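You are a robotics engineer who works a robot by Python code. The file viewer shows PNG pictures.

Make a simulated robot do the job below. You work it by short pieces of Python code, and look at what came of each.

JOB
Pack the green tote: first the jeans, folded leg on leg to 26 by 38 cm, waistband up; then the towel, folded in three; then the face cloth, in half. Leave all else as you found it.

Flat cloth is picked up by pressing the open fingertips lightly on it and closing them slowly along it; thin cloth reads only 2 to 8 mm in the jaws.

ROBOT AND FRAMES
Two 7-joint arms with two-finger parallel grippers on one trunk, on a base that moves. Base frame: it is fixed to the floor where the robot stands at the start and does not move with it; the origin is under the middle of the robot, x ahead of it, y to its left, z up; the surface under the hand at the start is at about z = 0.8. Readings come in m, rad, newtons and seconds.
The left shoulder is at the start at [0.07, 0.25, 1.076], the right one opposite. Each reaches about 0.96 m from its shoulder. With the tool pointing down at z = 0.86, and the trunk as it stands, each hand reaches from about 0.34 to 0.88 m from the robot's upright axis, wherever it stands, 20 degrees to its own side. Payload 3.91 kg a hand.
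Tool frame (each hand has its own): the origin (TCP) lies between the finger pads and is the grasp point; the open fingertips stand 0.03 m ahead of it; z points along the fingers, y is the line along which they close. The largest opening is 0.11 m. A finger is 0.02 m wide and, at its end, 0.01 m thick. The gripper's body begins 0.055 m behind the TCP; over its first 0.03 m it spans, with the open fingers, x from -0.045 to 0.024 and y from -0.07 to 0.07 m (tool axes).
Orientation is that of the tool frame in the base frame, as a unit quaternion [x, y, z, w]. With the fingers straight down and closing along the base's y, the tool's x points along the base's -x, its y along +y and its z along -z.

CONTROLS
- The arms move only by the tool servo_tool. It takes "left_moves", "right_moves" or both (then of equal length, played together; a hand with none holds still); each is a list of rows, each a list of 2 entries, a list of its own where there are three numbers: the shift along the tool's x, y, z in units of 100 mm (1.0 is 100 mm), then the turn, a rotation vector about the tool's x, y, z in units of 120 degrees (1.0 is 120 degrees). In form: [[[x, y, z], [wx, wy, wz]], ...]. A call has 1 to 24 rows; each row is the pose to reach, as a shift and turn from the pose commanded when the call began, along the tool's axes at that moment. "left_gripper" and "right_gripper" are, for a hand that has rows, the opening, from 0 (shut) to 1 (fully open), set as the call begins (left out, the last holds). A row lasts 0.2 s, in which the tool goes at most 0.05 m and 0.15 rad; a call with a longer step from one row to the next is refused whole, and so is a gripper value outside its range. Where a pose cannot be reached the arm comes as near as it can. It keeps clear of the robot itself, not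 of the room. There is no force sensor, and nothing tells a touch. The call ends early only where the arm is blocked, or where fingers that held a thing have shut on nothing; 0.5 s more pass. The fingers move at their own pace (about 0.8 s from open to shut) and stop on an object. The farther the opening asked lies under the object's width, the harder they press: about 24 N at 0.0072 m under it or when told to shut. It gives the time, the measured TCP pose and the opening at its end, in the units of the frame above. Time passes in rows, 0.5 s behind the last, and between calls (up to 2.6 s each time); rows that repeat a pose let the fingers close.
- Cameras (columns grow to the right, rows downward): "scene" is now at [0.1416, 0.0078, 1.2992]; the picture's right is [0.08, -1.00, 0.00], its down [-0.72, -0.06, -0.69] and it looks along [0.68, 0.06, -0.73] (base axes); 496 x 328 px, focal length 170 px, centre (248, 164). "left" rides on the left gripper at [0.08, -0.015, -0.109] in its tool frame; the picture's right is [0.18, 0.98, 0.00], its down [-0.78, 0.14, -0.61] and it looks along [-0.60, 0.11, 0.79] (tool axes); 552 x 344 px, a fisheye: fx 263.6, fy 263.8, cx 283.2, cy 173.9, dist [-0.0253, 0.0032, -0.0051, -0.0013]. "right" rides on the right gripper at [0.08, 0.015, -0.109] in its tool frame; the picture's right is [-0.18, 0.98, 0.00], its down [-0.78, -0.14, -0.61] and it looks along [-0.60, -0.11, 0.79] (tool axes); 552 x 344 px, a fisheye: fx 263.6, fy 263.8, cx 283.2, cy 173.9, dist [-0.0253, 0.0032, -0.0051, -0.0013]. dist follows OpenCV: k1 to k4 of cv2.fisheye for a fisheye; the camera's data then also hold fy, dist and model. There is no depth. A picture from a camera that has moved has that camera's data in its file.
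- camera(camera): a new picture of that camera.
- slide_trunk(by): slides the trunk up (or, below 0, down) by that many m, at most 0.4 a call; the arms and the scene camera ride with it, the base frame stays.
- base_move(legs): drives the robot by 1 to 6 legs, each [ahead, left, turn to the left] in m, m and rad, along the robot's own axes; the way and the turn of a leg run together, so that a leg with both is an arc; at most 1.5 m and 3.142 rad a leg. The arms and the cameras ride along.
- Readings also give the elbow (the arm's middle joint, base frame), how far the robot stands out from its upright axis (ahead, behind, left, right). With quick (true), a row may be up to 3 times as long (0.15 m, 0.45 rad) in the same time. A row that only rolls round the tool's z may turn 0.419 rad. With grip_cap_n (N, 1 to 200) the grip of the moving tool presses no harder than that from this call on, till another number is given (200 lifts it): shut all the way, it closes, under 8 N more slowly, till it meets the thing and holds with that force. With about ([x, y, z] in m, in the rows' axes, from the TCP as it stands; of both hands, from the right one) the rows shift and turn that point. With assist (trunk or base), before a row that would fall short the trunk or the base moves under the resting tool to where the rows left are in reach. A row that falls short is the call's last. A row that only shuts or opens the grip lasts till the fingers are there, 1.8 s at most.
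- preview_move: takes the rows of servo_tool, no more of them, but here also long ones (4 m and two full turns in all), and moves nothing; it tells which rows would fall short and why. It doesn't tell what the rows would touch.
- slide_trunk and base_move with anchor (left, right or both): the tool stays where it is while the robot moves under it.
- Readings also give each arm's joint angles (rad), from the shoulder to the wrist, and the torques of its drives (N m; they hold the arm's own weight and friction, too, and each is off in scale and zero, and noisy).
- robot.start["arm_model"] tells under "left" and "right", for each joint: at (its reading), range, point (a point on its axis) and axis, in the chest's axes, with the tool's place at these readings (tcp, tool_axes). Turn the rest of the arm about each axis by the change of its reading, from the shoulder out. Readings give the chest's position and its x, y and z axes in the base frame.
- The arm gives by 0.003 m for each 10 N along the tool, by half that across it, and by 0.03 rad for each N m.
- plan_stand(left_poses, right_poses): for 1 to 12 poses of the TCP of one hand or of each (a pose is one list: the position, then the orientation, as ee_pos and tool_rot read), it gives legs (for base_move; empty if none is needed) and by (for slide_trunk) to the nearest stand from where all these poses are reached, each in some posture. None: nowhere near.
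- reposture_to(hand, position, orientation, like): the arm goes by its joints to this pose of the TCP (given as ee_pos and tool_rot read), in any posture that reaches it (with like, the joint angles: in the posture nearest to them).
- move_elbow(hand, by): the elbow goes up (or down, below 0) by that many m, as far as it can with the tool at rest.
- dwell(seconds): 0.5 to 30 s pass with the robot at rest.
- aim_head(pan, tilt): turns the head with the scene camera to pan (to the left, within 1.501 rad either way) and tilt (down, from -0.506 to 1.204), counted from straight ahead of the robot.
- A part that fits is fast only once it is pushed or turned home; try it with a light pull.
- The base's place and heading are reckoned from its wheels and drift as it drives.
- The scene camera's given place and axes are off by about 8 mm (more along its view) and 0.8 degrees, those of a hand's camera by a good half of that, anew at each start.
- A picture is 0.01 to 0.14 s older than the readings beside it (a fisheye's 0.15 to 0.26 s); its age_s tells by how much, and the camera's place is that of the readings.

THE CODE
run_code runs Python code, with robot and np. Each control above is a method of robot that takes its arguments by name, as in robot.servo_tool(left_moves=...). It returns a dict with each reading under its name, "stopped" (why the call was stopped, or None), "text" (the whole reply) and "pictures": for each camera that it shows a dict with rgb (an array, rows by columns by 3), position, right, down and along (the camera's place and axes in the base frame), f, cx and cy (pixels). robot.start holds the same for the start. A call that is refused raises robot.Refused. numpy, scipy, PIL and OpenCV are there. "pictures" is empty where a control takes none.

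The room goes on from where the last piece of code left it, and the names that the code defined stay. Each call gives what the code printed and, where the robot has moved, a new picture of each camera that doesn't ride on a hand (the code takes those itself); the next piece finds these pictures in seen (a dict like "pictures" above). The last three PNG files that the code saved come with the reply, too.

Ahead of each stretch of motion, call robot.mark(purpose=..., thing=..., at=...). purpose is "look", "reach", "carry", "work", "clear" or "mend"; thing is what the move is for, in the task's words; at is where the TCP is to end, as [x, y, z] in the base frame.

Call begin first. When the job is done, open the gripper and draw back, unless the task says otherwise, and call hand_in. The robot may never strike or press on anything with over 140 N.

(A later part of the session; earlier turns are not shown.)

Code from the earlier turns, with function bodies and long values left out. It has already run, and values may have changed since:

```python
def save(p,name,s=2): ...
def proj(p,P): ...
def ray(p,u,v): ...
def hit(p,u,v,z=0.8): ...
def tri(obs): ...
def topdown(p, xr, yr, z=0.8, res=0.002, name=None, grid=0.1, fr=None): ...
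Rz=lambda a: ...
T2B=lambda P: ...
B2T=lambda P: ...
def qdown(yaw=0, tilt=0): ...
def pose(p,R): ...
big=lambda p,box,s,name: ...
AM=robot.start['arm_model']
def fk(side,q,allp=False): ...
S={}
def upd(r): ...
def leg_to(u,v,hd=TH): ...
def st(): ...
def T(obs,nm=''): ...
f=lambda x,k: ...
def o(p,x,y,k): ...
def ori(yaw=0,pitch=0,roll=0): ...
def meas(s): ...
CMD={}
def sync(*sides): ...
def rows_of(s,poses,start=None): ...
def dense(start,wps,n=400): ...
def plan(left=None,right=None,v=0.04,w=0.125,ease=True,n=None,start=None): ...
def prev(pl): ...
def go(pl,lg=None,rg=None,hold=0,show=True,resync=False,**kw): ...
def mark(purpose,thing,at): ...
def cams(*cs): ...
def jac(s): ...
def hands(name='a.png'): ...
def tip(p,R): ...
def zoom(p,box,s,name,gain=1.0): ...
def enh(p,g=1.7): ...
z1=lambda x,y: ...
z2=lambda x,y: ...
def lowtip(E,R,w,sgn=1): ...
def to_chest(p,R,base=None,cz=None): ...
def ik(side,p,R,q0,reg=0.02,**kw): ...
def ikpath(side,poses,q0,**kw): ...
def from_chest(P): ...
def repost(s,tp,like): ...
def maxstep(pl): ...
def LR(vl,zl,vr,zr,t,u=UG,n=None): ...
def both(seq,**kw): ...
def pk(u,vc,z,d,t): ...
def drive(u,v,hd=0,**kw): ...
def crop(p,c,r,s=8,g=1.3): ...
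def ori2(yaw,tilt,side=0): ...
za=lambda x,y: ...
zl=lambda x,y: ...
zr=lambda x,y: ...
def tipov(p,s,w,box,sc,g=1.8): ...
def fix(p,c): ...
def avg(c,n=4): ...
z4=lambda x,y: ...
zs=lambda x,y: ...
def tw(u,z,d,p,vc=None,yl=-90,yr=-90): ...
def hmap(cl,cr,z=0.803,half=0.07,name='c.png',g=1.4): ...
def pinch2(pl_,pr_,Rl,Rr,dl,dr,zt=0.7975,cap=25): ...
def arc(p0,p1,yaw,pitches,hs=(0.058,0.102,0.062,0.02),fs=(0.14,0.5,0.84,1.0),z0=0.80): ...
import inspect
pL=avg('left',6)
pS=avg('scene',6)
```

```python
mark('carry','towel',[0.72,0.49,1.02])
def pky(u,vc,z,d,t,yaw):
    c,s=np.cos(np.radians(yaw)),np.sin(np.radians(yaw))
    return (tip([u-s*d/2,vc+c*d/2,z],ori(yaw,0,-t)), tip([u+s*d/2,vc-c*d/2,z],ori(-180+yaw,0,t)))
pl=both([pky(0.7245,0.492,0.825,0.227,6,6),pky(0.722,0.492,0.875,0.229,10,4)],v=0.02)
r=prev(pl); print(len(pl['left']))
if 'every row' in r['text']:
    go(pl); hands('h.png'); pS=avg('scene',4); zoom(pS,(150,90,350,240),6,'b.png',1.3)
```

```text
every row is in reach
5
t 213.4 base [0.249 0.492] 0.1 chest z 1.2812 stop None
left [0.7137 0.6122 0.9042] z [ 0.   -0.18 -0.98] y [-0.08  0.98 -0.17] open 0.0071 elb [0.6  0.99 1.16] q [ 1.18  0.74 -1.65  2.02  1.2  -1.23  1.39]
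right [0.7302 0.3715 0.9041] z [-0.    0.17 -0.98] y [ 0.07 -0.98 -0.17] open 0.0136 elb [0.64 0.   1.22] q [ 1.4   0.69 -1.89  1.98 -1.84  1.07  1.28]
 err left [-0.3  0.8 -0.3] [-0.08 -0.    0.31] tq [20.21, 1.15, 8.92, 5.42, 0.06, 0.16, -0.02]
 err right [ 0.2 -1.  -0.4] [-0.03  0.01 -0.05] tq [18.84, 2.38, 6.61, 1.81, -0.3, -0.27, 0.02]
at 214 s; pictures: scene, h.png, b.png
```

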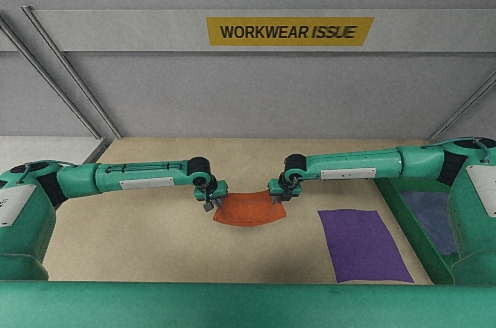

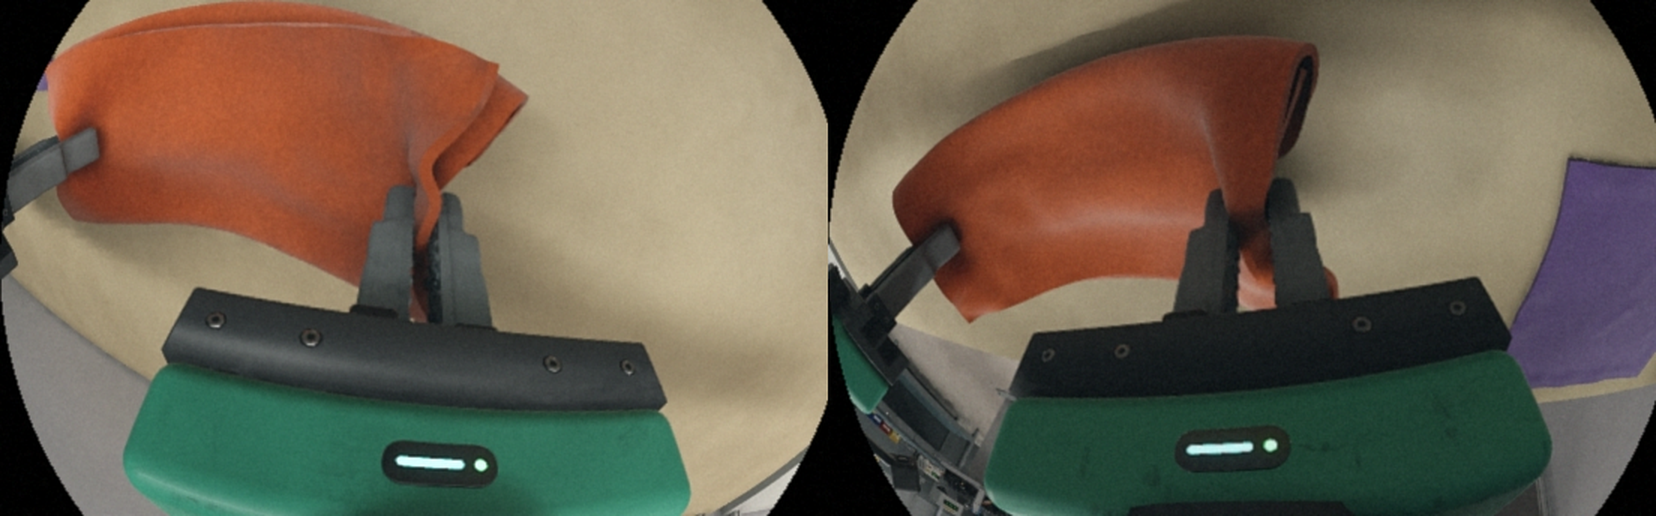

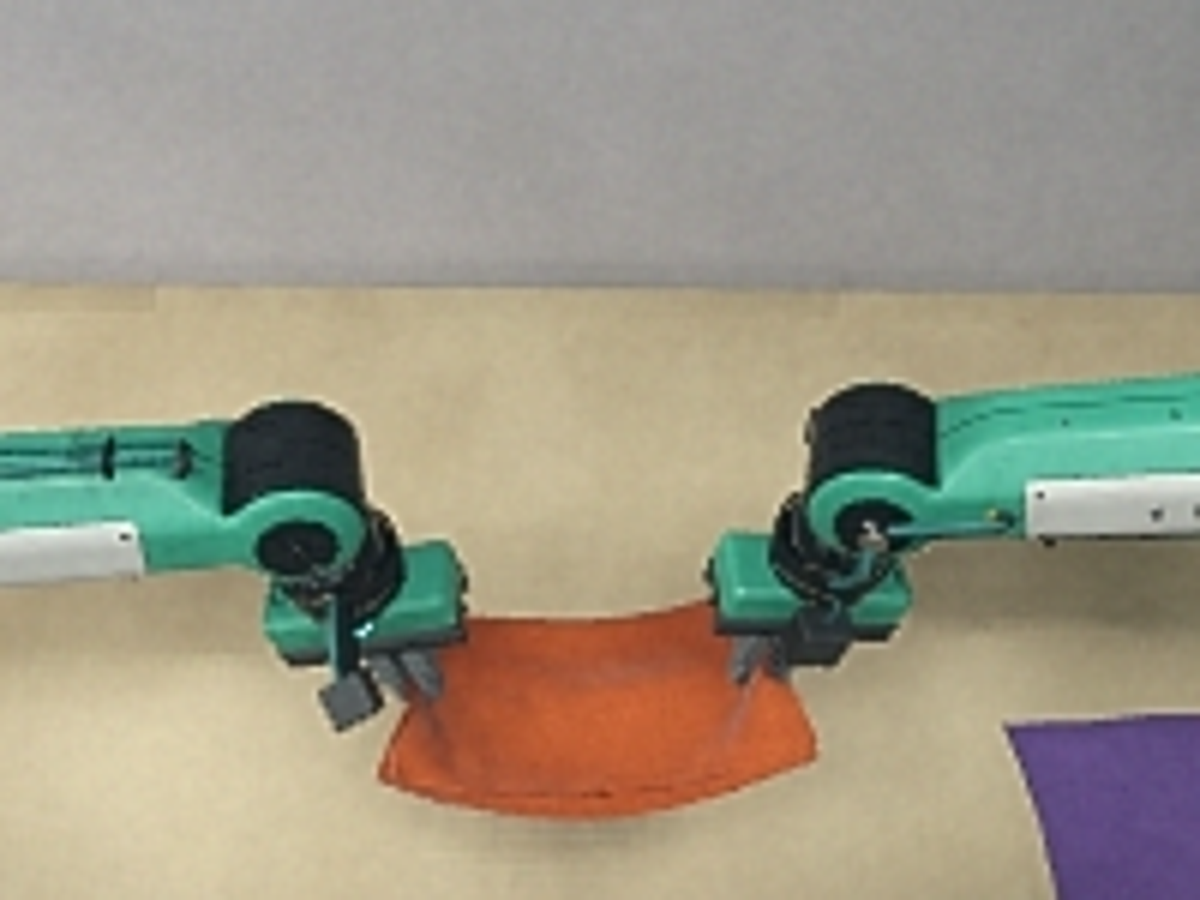

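```python
pl=both([pky(0.718,0.488,0.93,0.230,12,2),pky(0.71,0.48,0.985,0.231,14,0)],v=0.03)
r=prev(pl); print(len(pl['left']))
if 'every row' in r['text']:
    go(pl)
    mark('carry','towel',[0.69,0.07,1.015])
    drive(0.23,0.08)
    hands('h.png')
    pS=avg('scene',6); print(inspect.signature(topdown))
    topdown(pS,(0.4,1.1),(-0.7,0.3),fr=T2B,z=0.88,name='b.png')
```

```text
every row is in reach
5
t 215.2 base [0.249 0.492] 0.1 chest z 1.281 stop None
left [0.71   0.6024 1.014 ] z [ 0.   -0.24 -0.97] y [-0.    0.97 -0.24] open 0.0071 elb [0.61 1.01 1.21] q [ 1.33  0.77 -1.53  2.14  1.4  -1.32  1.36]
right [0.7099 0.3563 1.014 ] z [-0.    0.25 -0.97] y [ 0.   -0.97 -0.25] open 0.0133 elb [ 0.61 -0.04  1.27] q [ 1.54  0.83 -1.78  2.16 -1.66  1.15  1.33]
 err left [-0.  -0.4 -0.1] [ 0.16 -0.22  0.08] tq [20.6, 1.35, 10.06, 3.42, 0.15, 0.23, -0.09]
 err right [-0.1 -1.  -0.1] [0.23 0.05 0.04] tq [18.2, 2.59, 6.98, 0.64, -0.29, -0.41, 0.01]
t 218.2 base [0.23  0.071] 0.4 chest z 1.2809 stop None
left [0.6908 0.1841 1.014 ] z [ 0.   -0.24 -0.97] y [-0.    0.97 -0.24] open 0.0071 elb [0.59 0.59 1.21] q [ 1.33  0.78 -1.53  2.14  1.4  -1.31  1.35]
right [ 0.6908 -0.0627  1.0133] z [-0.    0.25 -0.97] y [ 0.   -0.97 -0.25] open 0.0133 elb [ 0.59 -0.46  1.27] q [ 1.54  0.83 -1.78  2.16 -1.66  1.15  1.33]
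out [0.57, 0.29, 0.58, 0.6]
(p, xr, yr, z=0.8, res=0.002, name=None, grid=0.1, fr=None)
at 218 s; pictures: scene, h.png, b.png
```

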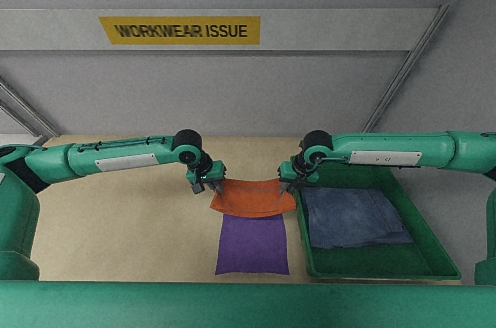

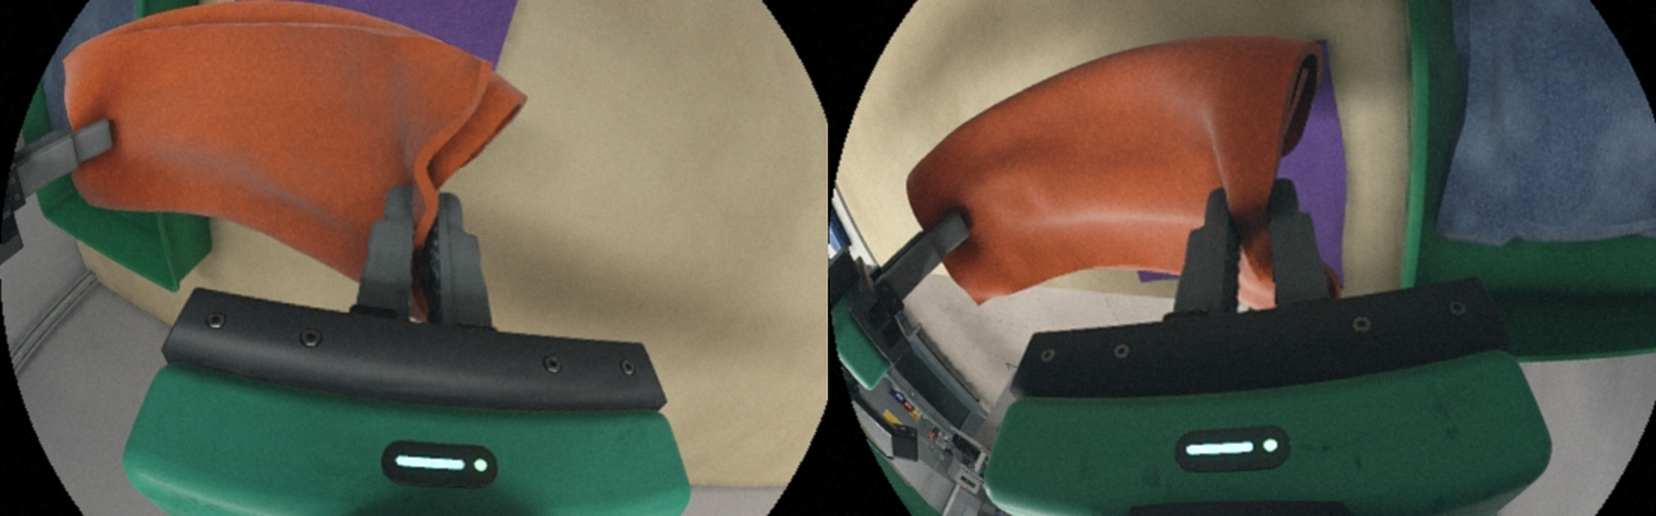

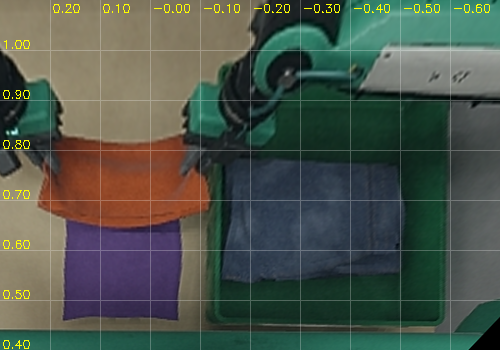

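```python
pS=avg('scene',10)
topdown(pS,(0.42,1.02),(-0.66,-0.06),fr=T2B,z=0.825,res=0.0007,grid=0.05,name='b.png')
zoom(pS,(285,150,470,290),6,'a.png',1.8)
pR=avg('right',6); zoom(pR,(370,0,552,260),4,'c.png',1.8)
```

```text
at 218 s; pictures: b.png, a.png, c.png
```

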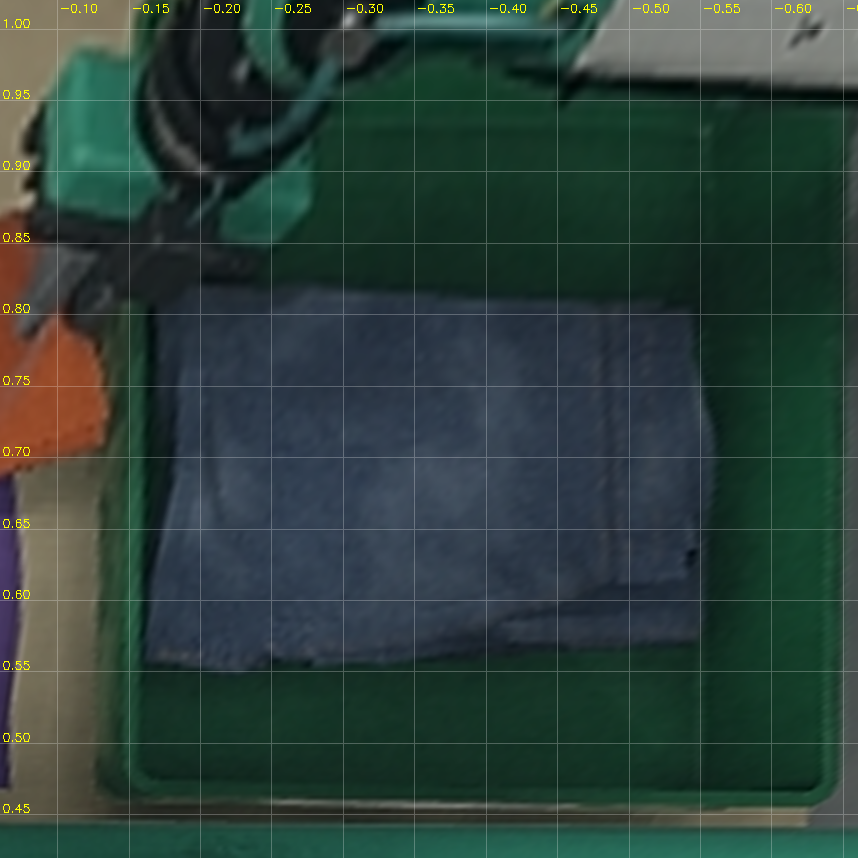

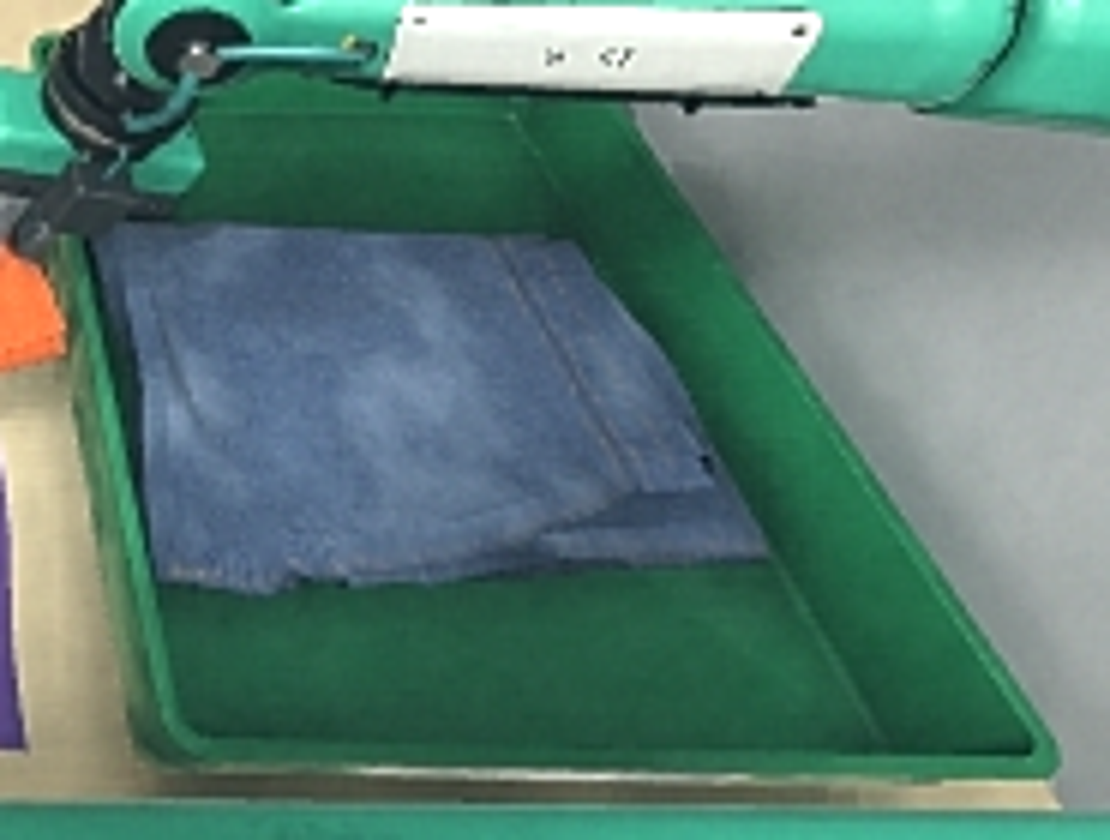

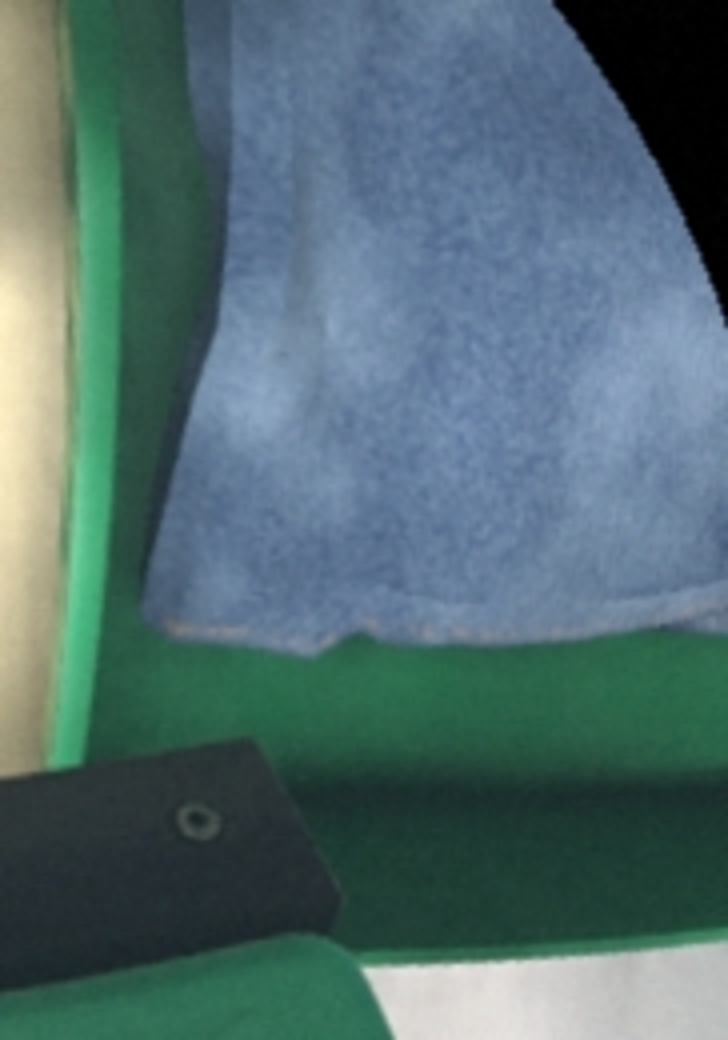

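```python
mark('carry','towel',[0.687,-0.353,0.87])
print({s:(np.round(CMD[s][0],4)) for s in CMD})
pl=both([pk(0.689,-0.15,0.992,0.231,14),pk(0.687,-0.32,0.975,0.231,14),pk(0.687,-0.353,0.90,0.233,14)],v=0.035)
r=prev(pl); print(len(pl['left']), maxstep(pl) if 'maxstep' in globals() else '')
if 'every row' in r['text']:
    go(pl); print(S['stands out']); P=hands('h.png')
    pS=avg('scene',6); zoom(pS,(285,130,496,290),5,'a.png',1.6)
```

```text
{'left': array([0.6908, 0.1841, 1.014 ]), 'right': array([ 0.6908, -0.0627,  1.0133])}
every row is in reach
left 15 0.0334 0.0
right 15 0.0334 0.001
15 None
t 222.3 base [0.23  0.072] 0.4 chest z 1.2815 stop None
left [ 0.6874 -0.229   0.9298] z [ 0.   -0.24 -0.97] y [-0.    0.97 -0.24] open 0.0071 elb [0.66 0.19 1.15] q [ 1.23 -0.29 -1.65  1.23  1.25 -1.24  1.55]
right [ 0.6875 -0.476   0.9309] z [-0.    0.24 -0.97] y [ 0.   -0.97 -0.24] open 0.0133 elb [ 0.35 -0.58  1.27] q [ 1.37  1.5  -1.78  1.71 -1.39  1.12  0.12]
 err left [0.4 0.2 0.7] [-0.08 -0.14  0.07] tq [22.81, -6.49, 9.93, 5.15, 0.18, 0.13, -0.04]
 err right [0.5 0.8 1.8] [-0.37  0.06  0.06] tq [10.34, 5.69, 7.47, -0.53, -0.07, -0.12, -0.05]
[0.57, 0.29, 0.32, 0.71]
at 222 s; pictures: scene, h.png, a.png
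```

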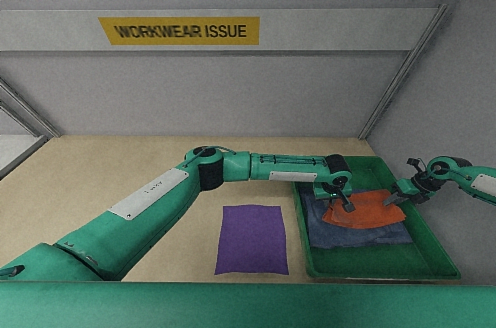

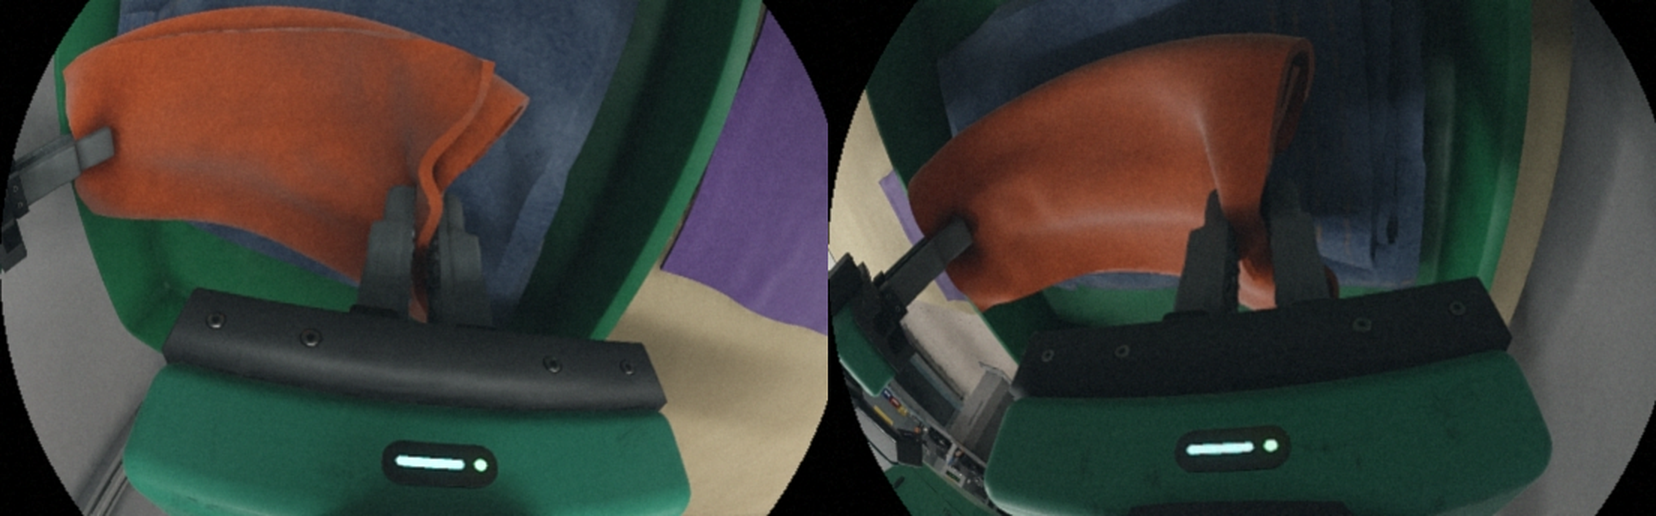

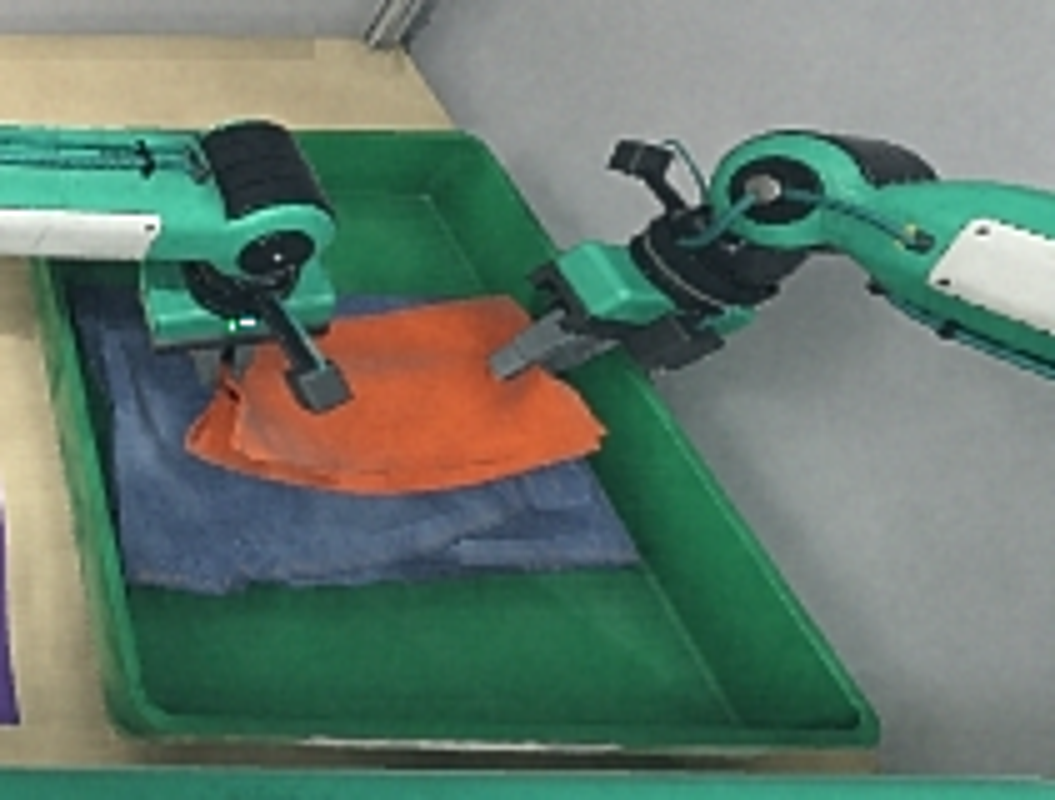

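```python
pl=both([pk(0.687,-0.354,0.87,0.235,11),pk(0.687,-0.354,0.840,0.238,7)],v=0.018)
r=prev(pl); print(len(pl['left']))
if 'every row' in r['text']:
    go(pl); print(S['stands out']); P=hands('h.png')
    pS=avg('scene',6); zoom(pS,(285,130,496,290),5,'a.png',1.6)
```

```text
every row is in reach
5
t 223.7 base [0.23  0.072] 0.4 chest z 1.2837 stop None
left [ 0.6871 -0.2309  0.8729] z [ 0.   -0.13 -0.99] y [-0.    0.99 -0.13] open 0.0071 elb [0.63 0.16 1.13] q [ 1.16 -0.38 -1.72  1.05  1.24 -1.26  1.48]
right [ 0.6868 -0.4764  0.8712] z [ 0.    0.12 -0.99] y [ 0.   -0.99 -0.12] open 0.0136 elb [ 0.38 -0.57  1.26] q [ 1.32  1.42 -1.89  1.68 -1.55  0.98  0.23]
 err left [0.1 0.4 3.1] [-0.44 -0.03  0.04] tq [22.37, -8.55, 9.03, 5.32, 0.1, 0.11, -0.05]
 err right [-0.2  0.2  1.4] [ 0.03 -0.27  0.02] tq [10.87, 6.67, 5.97, 0.06, -0.05, -0.28, -0.02]
[0.56, 0.29, 0.32, 0.71]
at 224 s; pictures: scene, h.png, a.png
```

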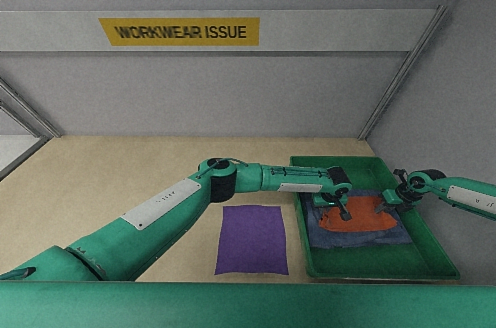

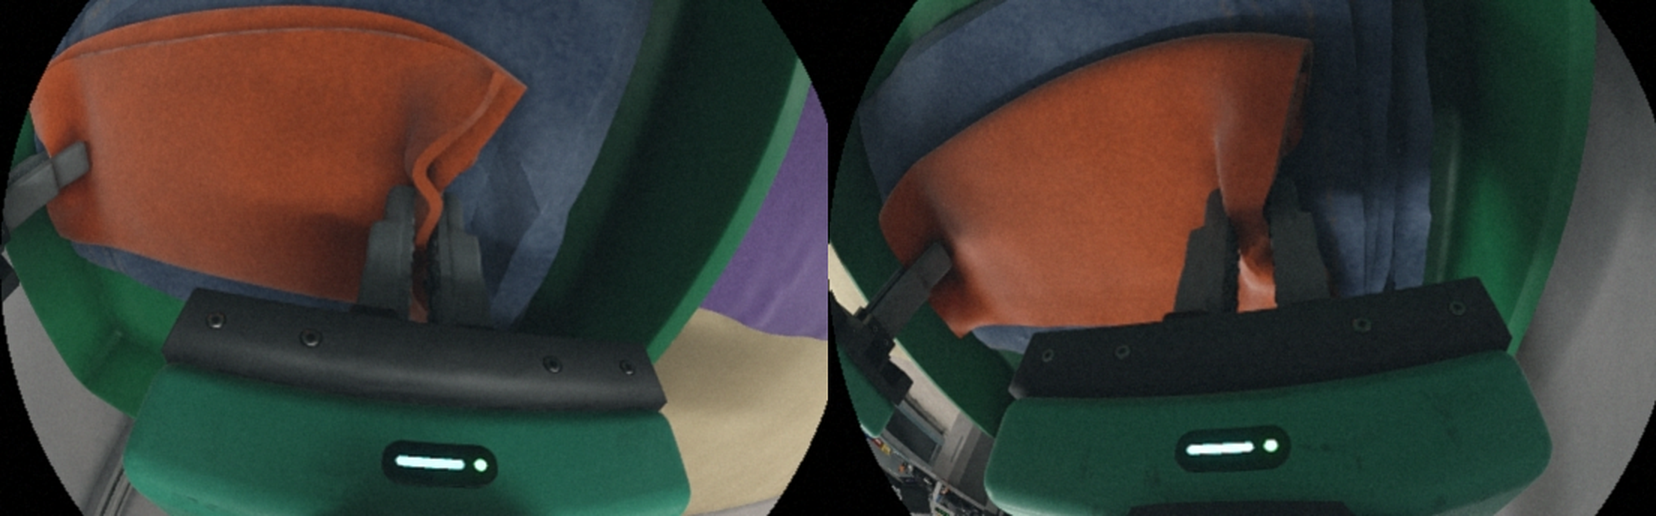

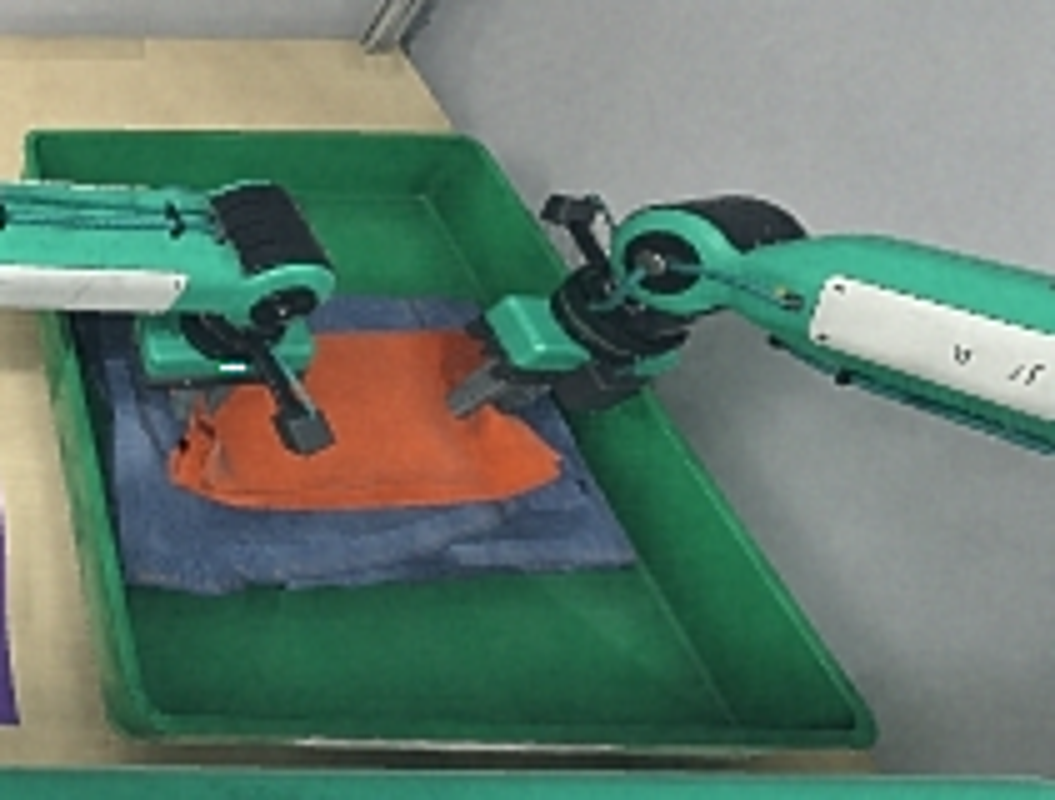

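```python
mark('clear','towel',[0.68,-0.35,0.99])
pl1=both([pk(0.687,-0.354,0.843,0.268,7)],n=3,ease=False)
pl2=both([pk(0.687,-0.354,0.875,0.276,7),pk(0.68,-0.345,0.96,0.28,5)],v=0.03,start={s:pl1[s][-1] for s in pl1})
pl={s:pl1[s]+pl2[s] for s in pl1}
r=prev(pl); print(len(pl['left']))
if 'every row' in r['text']:
    go(pl,lg=0.04,rg=0.046); print(S['stands out']); P=hands('h.png')
    pS=avg('scene',8); zoom(pS,(285,130,496,290),5,'a.png',1.6)
    topdown(pS,(0.42,0.82),(-0.14,0.26),fr=T2B,z=0.802,res=0.0005,grid=0.05,name='b.png')
```

```text
every row is in reach
8
t 225.9 base [0.23  0.072] 0.4 chest z 1.2803 stop None
left [ 0.6804 -0.201   0.9927] z [ 0.  -0.1 -1. ] y [-0.   1.  -0.1] open 0.0401 elb [0.67 0.19 1.2 ] q [ 1.35 -0.29 -1.6   1.32  1.35 -1.45  1.61]
right [ 0.6802 -0.4877  0.9913] z [ 0.    0.09 -1.  ] y [-0.   -1.   -0.09] open 0.0456 elb [ 0.33 -0.58  1.27] q [ 1.46  1.56 -1.72  1.82 -1.55  1.3   0.26]
 err left [0.4 1.4 2.8] [-0.56 -0.16  0.18] tq [23.31, -5.56, 10.39, 3.27, 0.04, 0.06, -0.06]
 err right [ 0.2 -0.   1.4] [ 0.01 -0.04 -0.17] tq [8.95, 3.51, 7.83, -0.28, -0.08, -0.21, -0.12]
[0.56, 0.29, 0.32, 0.72]
at 226 s; pictures: scene, h.png, a.png, b.png
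```

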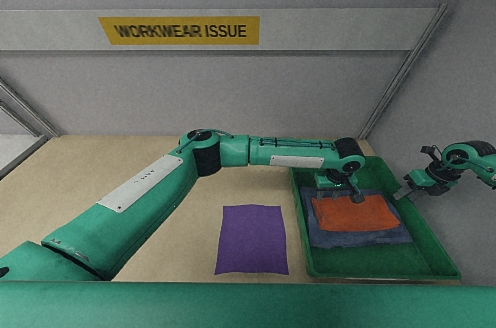

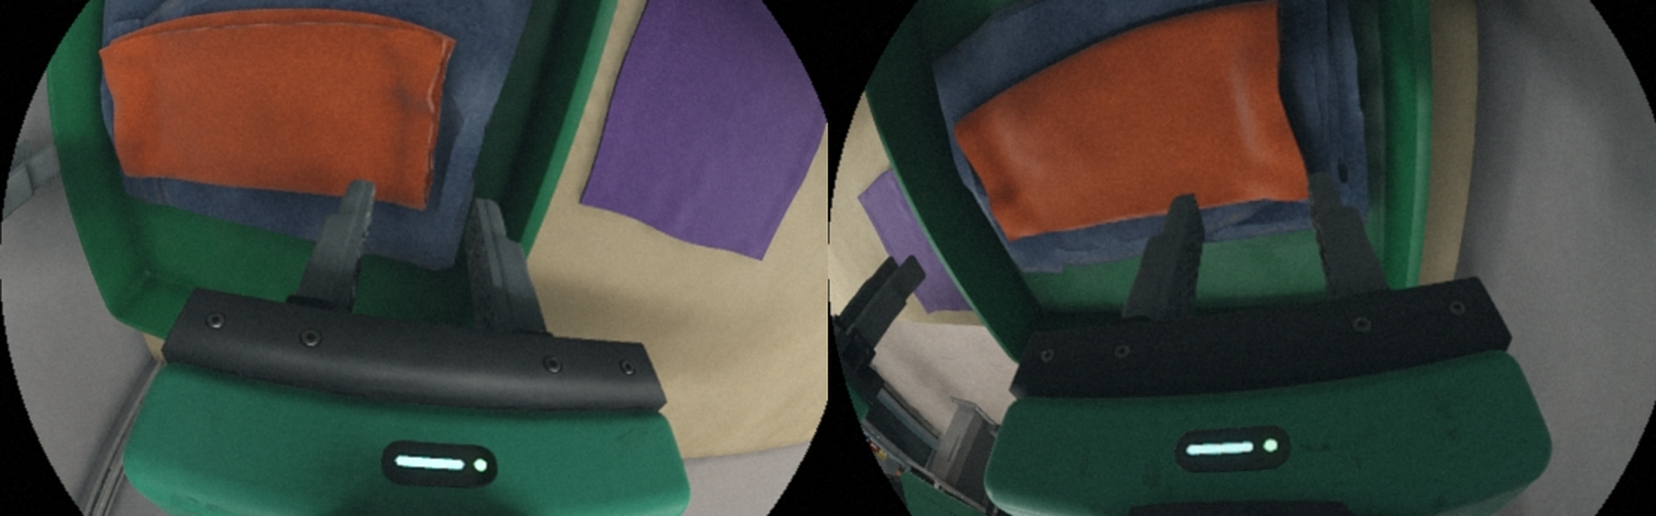

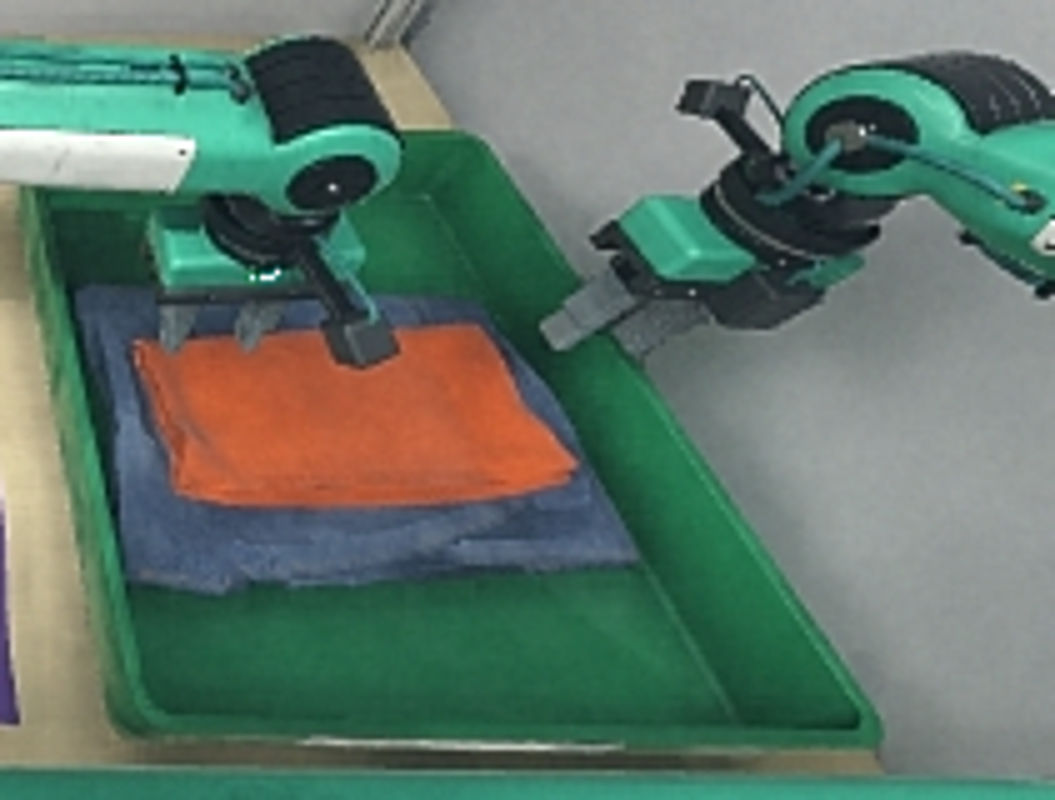

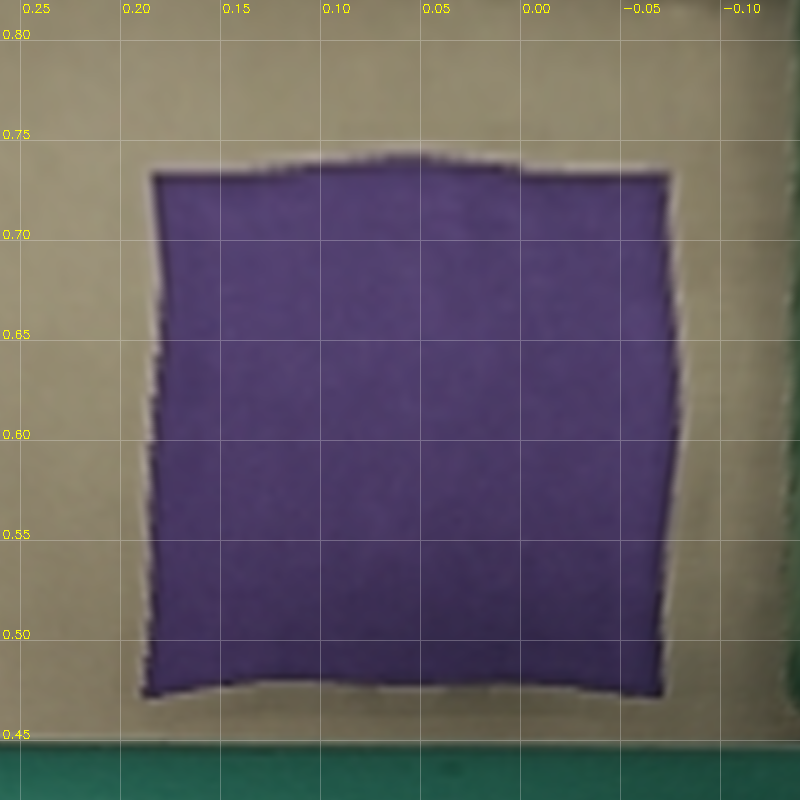

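```python
for s in('left','right'):
    m=robot.start['arm_model'][s]
    print(s,[np.round(j['range'],2).tolist() for j in (m['joints'] if 'joints' in m else [m[k] for k in m if isinstance(m[k],dict) and 'range' in m[k]])])
def pv(s,wps):
    r=robot.preview_move(**{s+'_moves':rows_of(s,wps)}); print(s,r['text'][:600])
for yaw in (90,-90):
    print('yaw',yaw)
    pv('left',[tip([0.6,0.05,0.95],ori(yaw/2)),tip([0.5,0.168,0.86],ori(yaw)),tip([0.482,0.168,0.7975],ori(yaw))])
for yaw in (-90,-270):
    print('yaw',yaw)
    pv('right',[tip([0.6,-0.25,0.97],ori((yaw-180)/2)),tip([0.5,-0.05,0.9],ori(yaw)),tip([0.482,-0.051,0.7975],ori(yaw))])
```

```text
left []
right []
yaw 90
left every row is in reach
yaw -90
left every row is in reach
yaw -90
right right hand would fall short: row 1, 2, 3 (row 1: the arm would meet the other arm; short by 0.038 m and 0.122 rad; another posture of the arm reaches the last pose; with assist the robot looks for a place from which the rows are in reach)
yaw -270
right right hand would fall short: row 1, 2, 3 (row 1: the arm would meet the other arm; short by 0.004 m and 0.017 rad; another posture of the arm reaches the last pose; with assist the robot looks for a place from which the rows are in reach)
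at 226 s; pictures: scene
```

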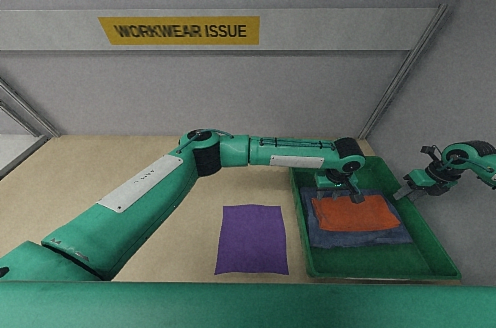

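```python
print(np.round(AM['left']['range'],2).tolist()); print(np.round(AM['right']['range'],2).tolist())
def pv2(L,R):
    r=robot.preview_move(left_moves=rows_of('left',L),right_moves=rows_of('right',R)); print(r['text'][:900])
for yl in (90,-90):
  for yr in (-90,-270):
    print('yl',yl,'yr',yr)
    L=[tip([0.6,0.05,0.97],ori(yl/2)),tip([0.5,0.168,0.90],ori(yl)),tip([0.482,0.168,0.7975],ori(yl))]+arc([0.49,0.168],[0.712,0.165],yl,(-8,-22,-36,-44))
    R=[tip([0.6,-0.22,0.97],ori((yr-180)/2)),tip([0.5,-0.05,0.9],ori(yr)),tip([0.482,-0.051,0.7975],ori(yr))]+arc([0.49,-0.051],[0.712,-0.054],yr,(-8,-22,-36,-44))
    pv2(L,R)
for yl in (90,-90):
    print('L',yl); ikpath('left',[tip([0.6,0.05,0.97],ori(yl/2)),tip([0.5,0.168,0.90],ori(yl)),tip([0.482,0.168,0.7975],ori(yl))]+arc([0.49,0.168],[0.712,0.165],yl,(-8,-22,-36,-44)),S['left_joint angles'] if 'left_joint angles' in S else None)
for yr in (-90,-270):
    print('R',yr); ikpath('right',[tip([0.6,-0.22,0.97],ori((yr-180)/2)),tip([0.5,-0.05,0.9],ori(yr)),tip([0.482,-0.051,0.7975],ori(yr))]+arc([0.49,-0.051],[0.712,-0.054],yr,(-8,-22,-36,-44)),S['right_joint angles'])
```

```text
[[-1.15, 2.97], [-0.4, 2.57], [-2.57, 2.57], [0.03, 2.51], [-2.86, 2.86], [-2.01, 2.01], [-3.0, 3.0]]
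[[-1.15, 2.97], [-0.4, 2.57], [-2.57, 2.57], [0.03, 2.51], [-2.86, 2.86], [-2.01, 2.01], [-3.0, 3.0]]
yl 90 yr -90
left hand would fall short: row 2 (row 2: joint 6, 7 at its end (1 is at the shoulder); short by 0.028 m and 0.14 rad; another posture of the arm reaches the last pose; with assist the robot looks for a place from which the rows are in reach)
yl 90 yr -270
left hand would fall short: row 2 (row 2: joint 6, 7 at its end (1 is at the shoulder); short by 0.028 m and 0.14 rad; another posture of the arm reaches the last pose; with assist the robot looks for a place from which the rows are in reach)
right hand would fall short: row 2 (row 2: joint 4, 6, 7 at its end (1 is at the shoulder); short by 0.006 m and 0.017 rad; the last pose is in reach with the trunk moved by -0.1 m; with assist the robot looks for a place from which the rows are in reach)
yl -90 yr -90
every row is in reach
yl -90 yr -270
right hand would fall short: row 2 (row 2: joint 4, 6, 7 at its end (1 is at the shoulder); short by 0.006 m and 0.017 rad; the last pose is in reach with the trunk moved by -0.1 m; with assist the robot looks for a place from which the rows are in reach)
L 90
   [0.6  0.05 1.  ] [ 1.47  0.27 -1.74  2.12  1.38 -1.45  2.65] err 0.000 marg 0.35 elb [ 0.45  0.34 -0.04]
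   [0.5  0.17 0.93] [ 0.4   0.55 -1.1   2.46  0.68 -1.99  2.98] err 0.127 marg 0.02 elb [ 0.21  0.44 -0.32]
   [0.48 0.17 0.83] [-0.16  0.33 -0.78  2.3   0.13 -1.94  2.44] err 0.000 marg 0.07 elb [ 0.02  0.37 -0.38]
   [0.53 0.17 0.89] [ 0.47  0.55 -1.14  2.28  0.84 -1.92  2.98] err 0.001 marg 0.02 elb [ 0.23  0.44 -0.31]
   [0.61 0.17 0.93] [ 1.26  0.59 -1.7   2.01  1.58 -1.46  2.98] err 0.000 marg 0.02 elb [ 0.39  0.46 -0.11]
   [0.69 0.17 0.89] [ 1.3   0.44 -1.83  1.54  1.9  -1.49  2.61] err 0.000 marg 0.40 elb [ 0.42  0.4  -0.1 ]
   [0.73 0.16 0.84] [ 1.21  0.32 -1.82  1.2   1.97 -1.62  2.4 ] err 0.000 marg 0.39 elb [ 0.43  0.36 -0.14]
L -90
   [0.6  0.05 1.  ] [ 1.54  0.26 -1.81  2.12  1.41 -1.37  1.09] err 0.000 marg 0.39 elb [ 0.46  0.33 -0.01]
   [0.5  0.17 0.93] [ 1.28  0.54 -1.94  2.46  1.01 -1.45  0.42] err 0.000 marg 0.06 elb [ 0.4   0.44 -0.11]
   [0.48 0.17 0.83] [ 0.87  0.6  -1.85  2.3   0.69 -1.5   0.24] err 0.000 marg 0.22 elb [ 0.33  0.46 -0.22]
   [0.53 0.17 0.89] [ 1.12  0.61 -1.81  2.28  1.1  -1.43  0.17] err 0.000 marg 0.23 elb [ 0.37  0.46 -0.15]
   [0.61 0.17 0.93] [ 1.3   0.59 -1.75  2.01  1.6  -1.42 -0.17] err 0.000 marg 0.51 elb [ 0.4   0.46 -0.09]
   [0.69 0.17 0.89] [ 1.25  0.46 -1.75  1.54  1.85 -1.54 -0.52] err 0.000 marg 0.47 elb [ 0.41  0.41 -0.12]
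   [0.73 0.16 0.84] [ 1.18  0.33 -1.76  1.2   1.93 -1.64 -0.73] err 0.000 marg 0.36 elb [ 0.42  0.36 -0.15]
R -90
   [ 0.6  -0.22  1.  ] [ 1.31  1.24 -1.6   2.41 -1.84  1.45  0.41] err 0.000 marg 0.10 elb [ 0.21 -0.62 -0.04]
   [ 0.5  -0.05  0.93] [ 1.26  0.62 -1.93  2.49 -2.15  1.47  0.38] err 0.000 marg 0.03 elb [ 0.39 -0.47 -0.11]
   [ 0.48 -0.05  0.83] [ 0.94  0.65 -1.93  2.32 -2.45  1.45  0.27] err 0.000 marg 0.19 elb [ 0.33 -0.48 -0.2 ]
   [ 0.53 -0.05  0.89] [ 1.15  0.67 -1.84  2.31 -2.05  1.41  0.15] err 0.000 marg 0.20 elb [ 0.36 -0.48 -0.14]
   [ 0.61 -0.05  0.93] [ 1.33  0.65 -1.79  2.04 -1.53  1.4  -0.19] err 0.000 marg 0.48 elb [ 0.39 -0.48 -0.08]
   [ 0.69 -0.05  0.89] [ 1.31  0.5  -1.83  1.57 -1.25  1.5  -0.55] err 0.000 marg 0.51 elb [ 0.41 -0.43 -0.1 ]
   [ 0.73 -0.05  0.84] [ 1.25  0.37 -1.87  1.23 -1.14  1.59 -0.76] err 0.000 marg 0.42 elb [ 0.42 -0.38 -0.12]
R -270
   [ 0.6  -0.22  1.  ] [ 1.28  1.24 -1.57  2.41 -1.84  1.46  1.97] err 0.000 marg 0.10 elb [ 0.21 -0.62 -0.04]
   [ 0.5  -0.05  0.93] [ 0.39  0.6  -1.08  2.49 -2.44  1.99  2.98] err 0.091 marg 0.02 elb [ 0.2  -0.46 -0.31]
   [ 0.48 -0.05  0.83] [ 0.23  0.63 -1.18  2.32 -2.69  1.78  2.9 ] err 0.000 marg 0.10 elb [ 0.15 -0.47 -0.32]
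   [ 0.53 -0.05  0.89] [ 0.49  0.63 -1.15  2.31 -2.27  1.88  2.98] err 0.001 marg 0.02 elb [ 0.23 -0.47 -0.29]
   [ 0.61 -0.05  0.93] [ 1.3   0.65 -1.75  2.04 -1.54  1.43  2.95] err 0.000 marg 0.05 elb [ 0.38 -0.48 -0.09]
   [ 0.69 -0.05  0.89] [ 1.37  0.49 -1.93  1.57 -1.19  1.44  2.57] err 0.000 marg 0.44 elb [ 0.42 -0.42 -0.08]
   [ 0.73 -0.05  0.84] [ 1.29  0.36 -1.94  1.23 -1.08  1.56  2.36] err 0.000 marg 0.45 elb [ 0.43 -0.37 -0.11]
at 226 s; pictures: scene
```

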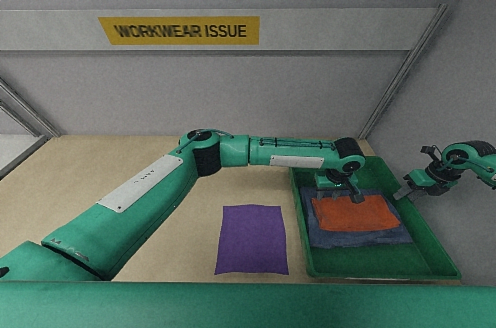

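```python
mark('reach','face cloth',[0.484,0.058,0.8275])
pl=plan(left=[tip([0.60,0.04,0.955],ori(-50)),tip([0.515,0.15,0.905],ori(-85)),tip([0.486,0.167,0.84],ori(-90))],
        right=[tip([0.61,-0.23,0.96],ori(-130)),tip([0.52,-0.07,0.915],ori(-95)),tip([0.485,-0.050,0.84],ori(-90))],v=0.04)
r=prev(pl); print(len(pl['left']))
for p,R in pl['right']: print(np.round(p+0.03*R[:,2],3),end=' ')
if 'every row' in r['text']:
    go(pl,lg=0.028,rg=0.028); print(S['stands out'])
    P=hmap((0.49,0.165),(0.49,-0.05),z=0.802,half=0.06); hands('h.png')
```

```text
every row is in reach
16
[ 0.677 -0.468  0.96 ] [ 0.671 -0.432  0.96 ] [ 0.663 -0.396  0.96 ] [ 0.654 -0.361  0.96 ] [ 0.644 -0.327  0.96 ] [ 0.633 -0.293  0.96 ] [ 0.621 -0.26   0.96 ] [ 0.609 -0.227  0.96 ] [ 0.594 -0.192  0.958] [ 0.578 -0.158  0.952] [ 0.561 -0.125  0.944] [ 0.542 -0.095  0.932] [ 0.524 -0.073  0.919] [ 0.506 -0.059  0.892] [ 0.492 -0.052  0.858] [ 0.485 -0.05   0.84 ] t 230.1 base [0.23  0.072] 0.4 chest z 1.2809 stop None
left [0.4862 0.1666 0.8702] z [-0.   -0.01 -1.  ] y [ 1.  0. -0.] open 0.0282 elb [0.64 0.49 1.16] q [ 1.26  0.46 -2.13  2.38  0.86 -1.33  0.52]
right [ 0.4855 -0.0497  0.8711] z [-0. -0. -1.] y [ 1. -0. -0.] open 0.0286 elb [ 0.62 -0.38  1.15] q [ 1.19  0.59 -2.08  2.42 -2.33  1.38  0.42]
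 err left [ 0.2 -0.4  0.2] [-0.35  0.1   0.05] tq [17.81, -0.25, 6.57, 8.38, 0.13, 0.03, 0.06]
 err right [0.5 0.3 1.1] [-0.03  0.16 -0.11] tq [13.88, 3.41, 3.59, 5.45, -0.24, -0.15, -0.04]
[0.51, 0.29, 0.49, 0.54]
at 230 s; pictures: scene, c.png, h.png
```

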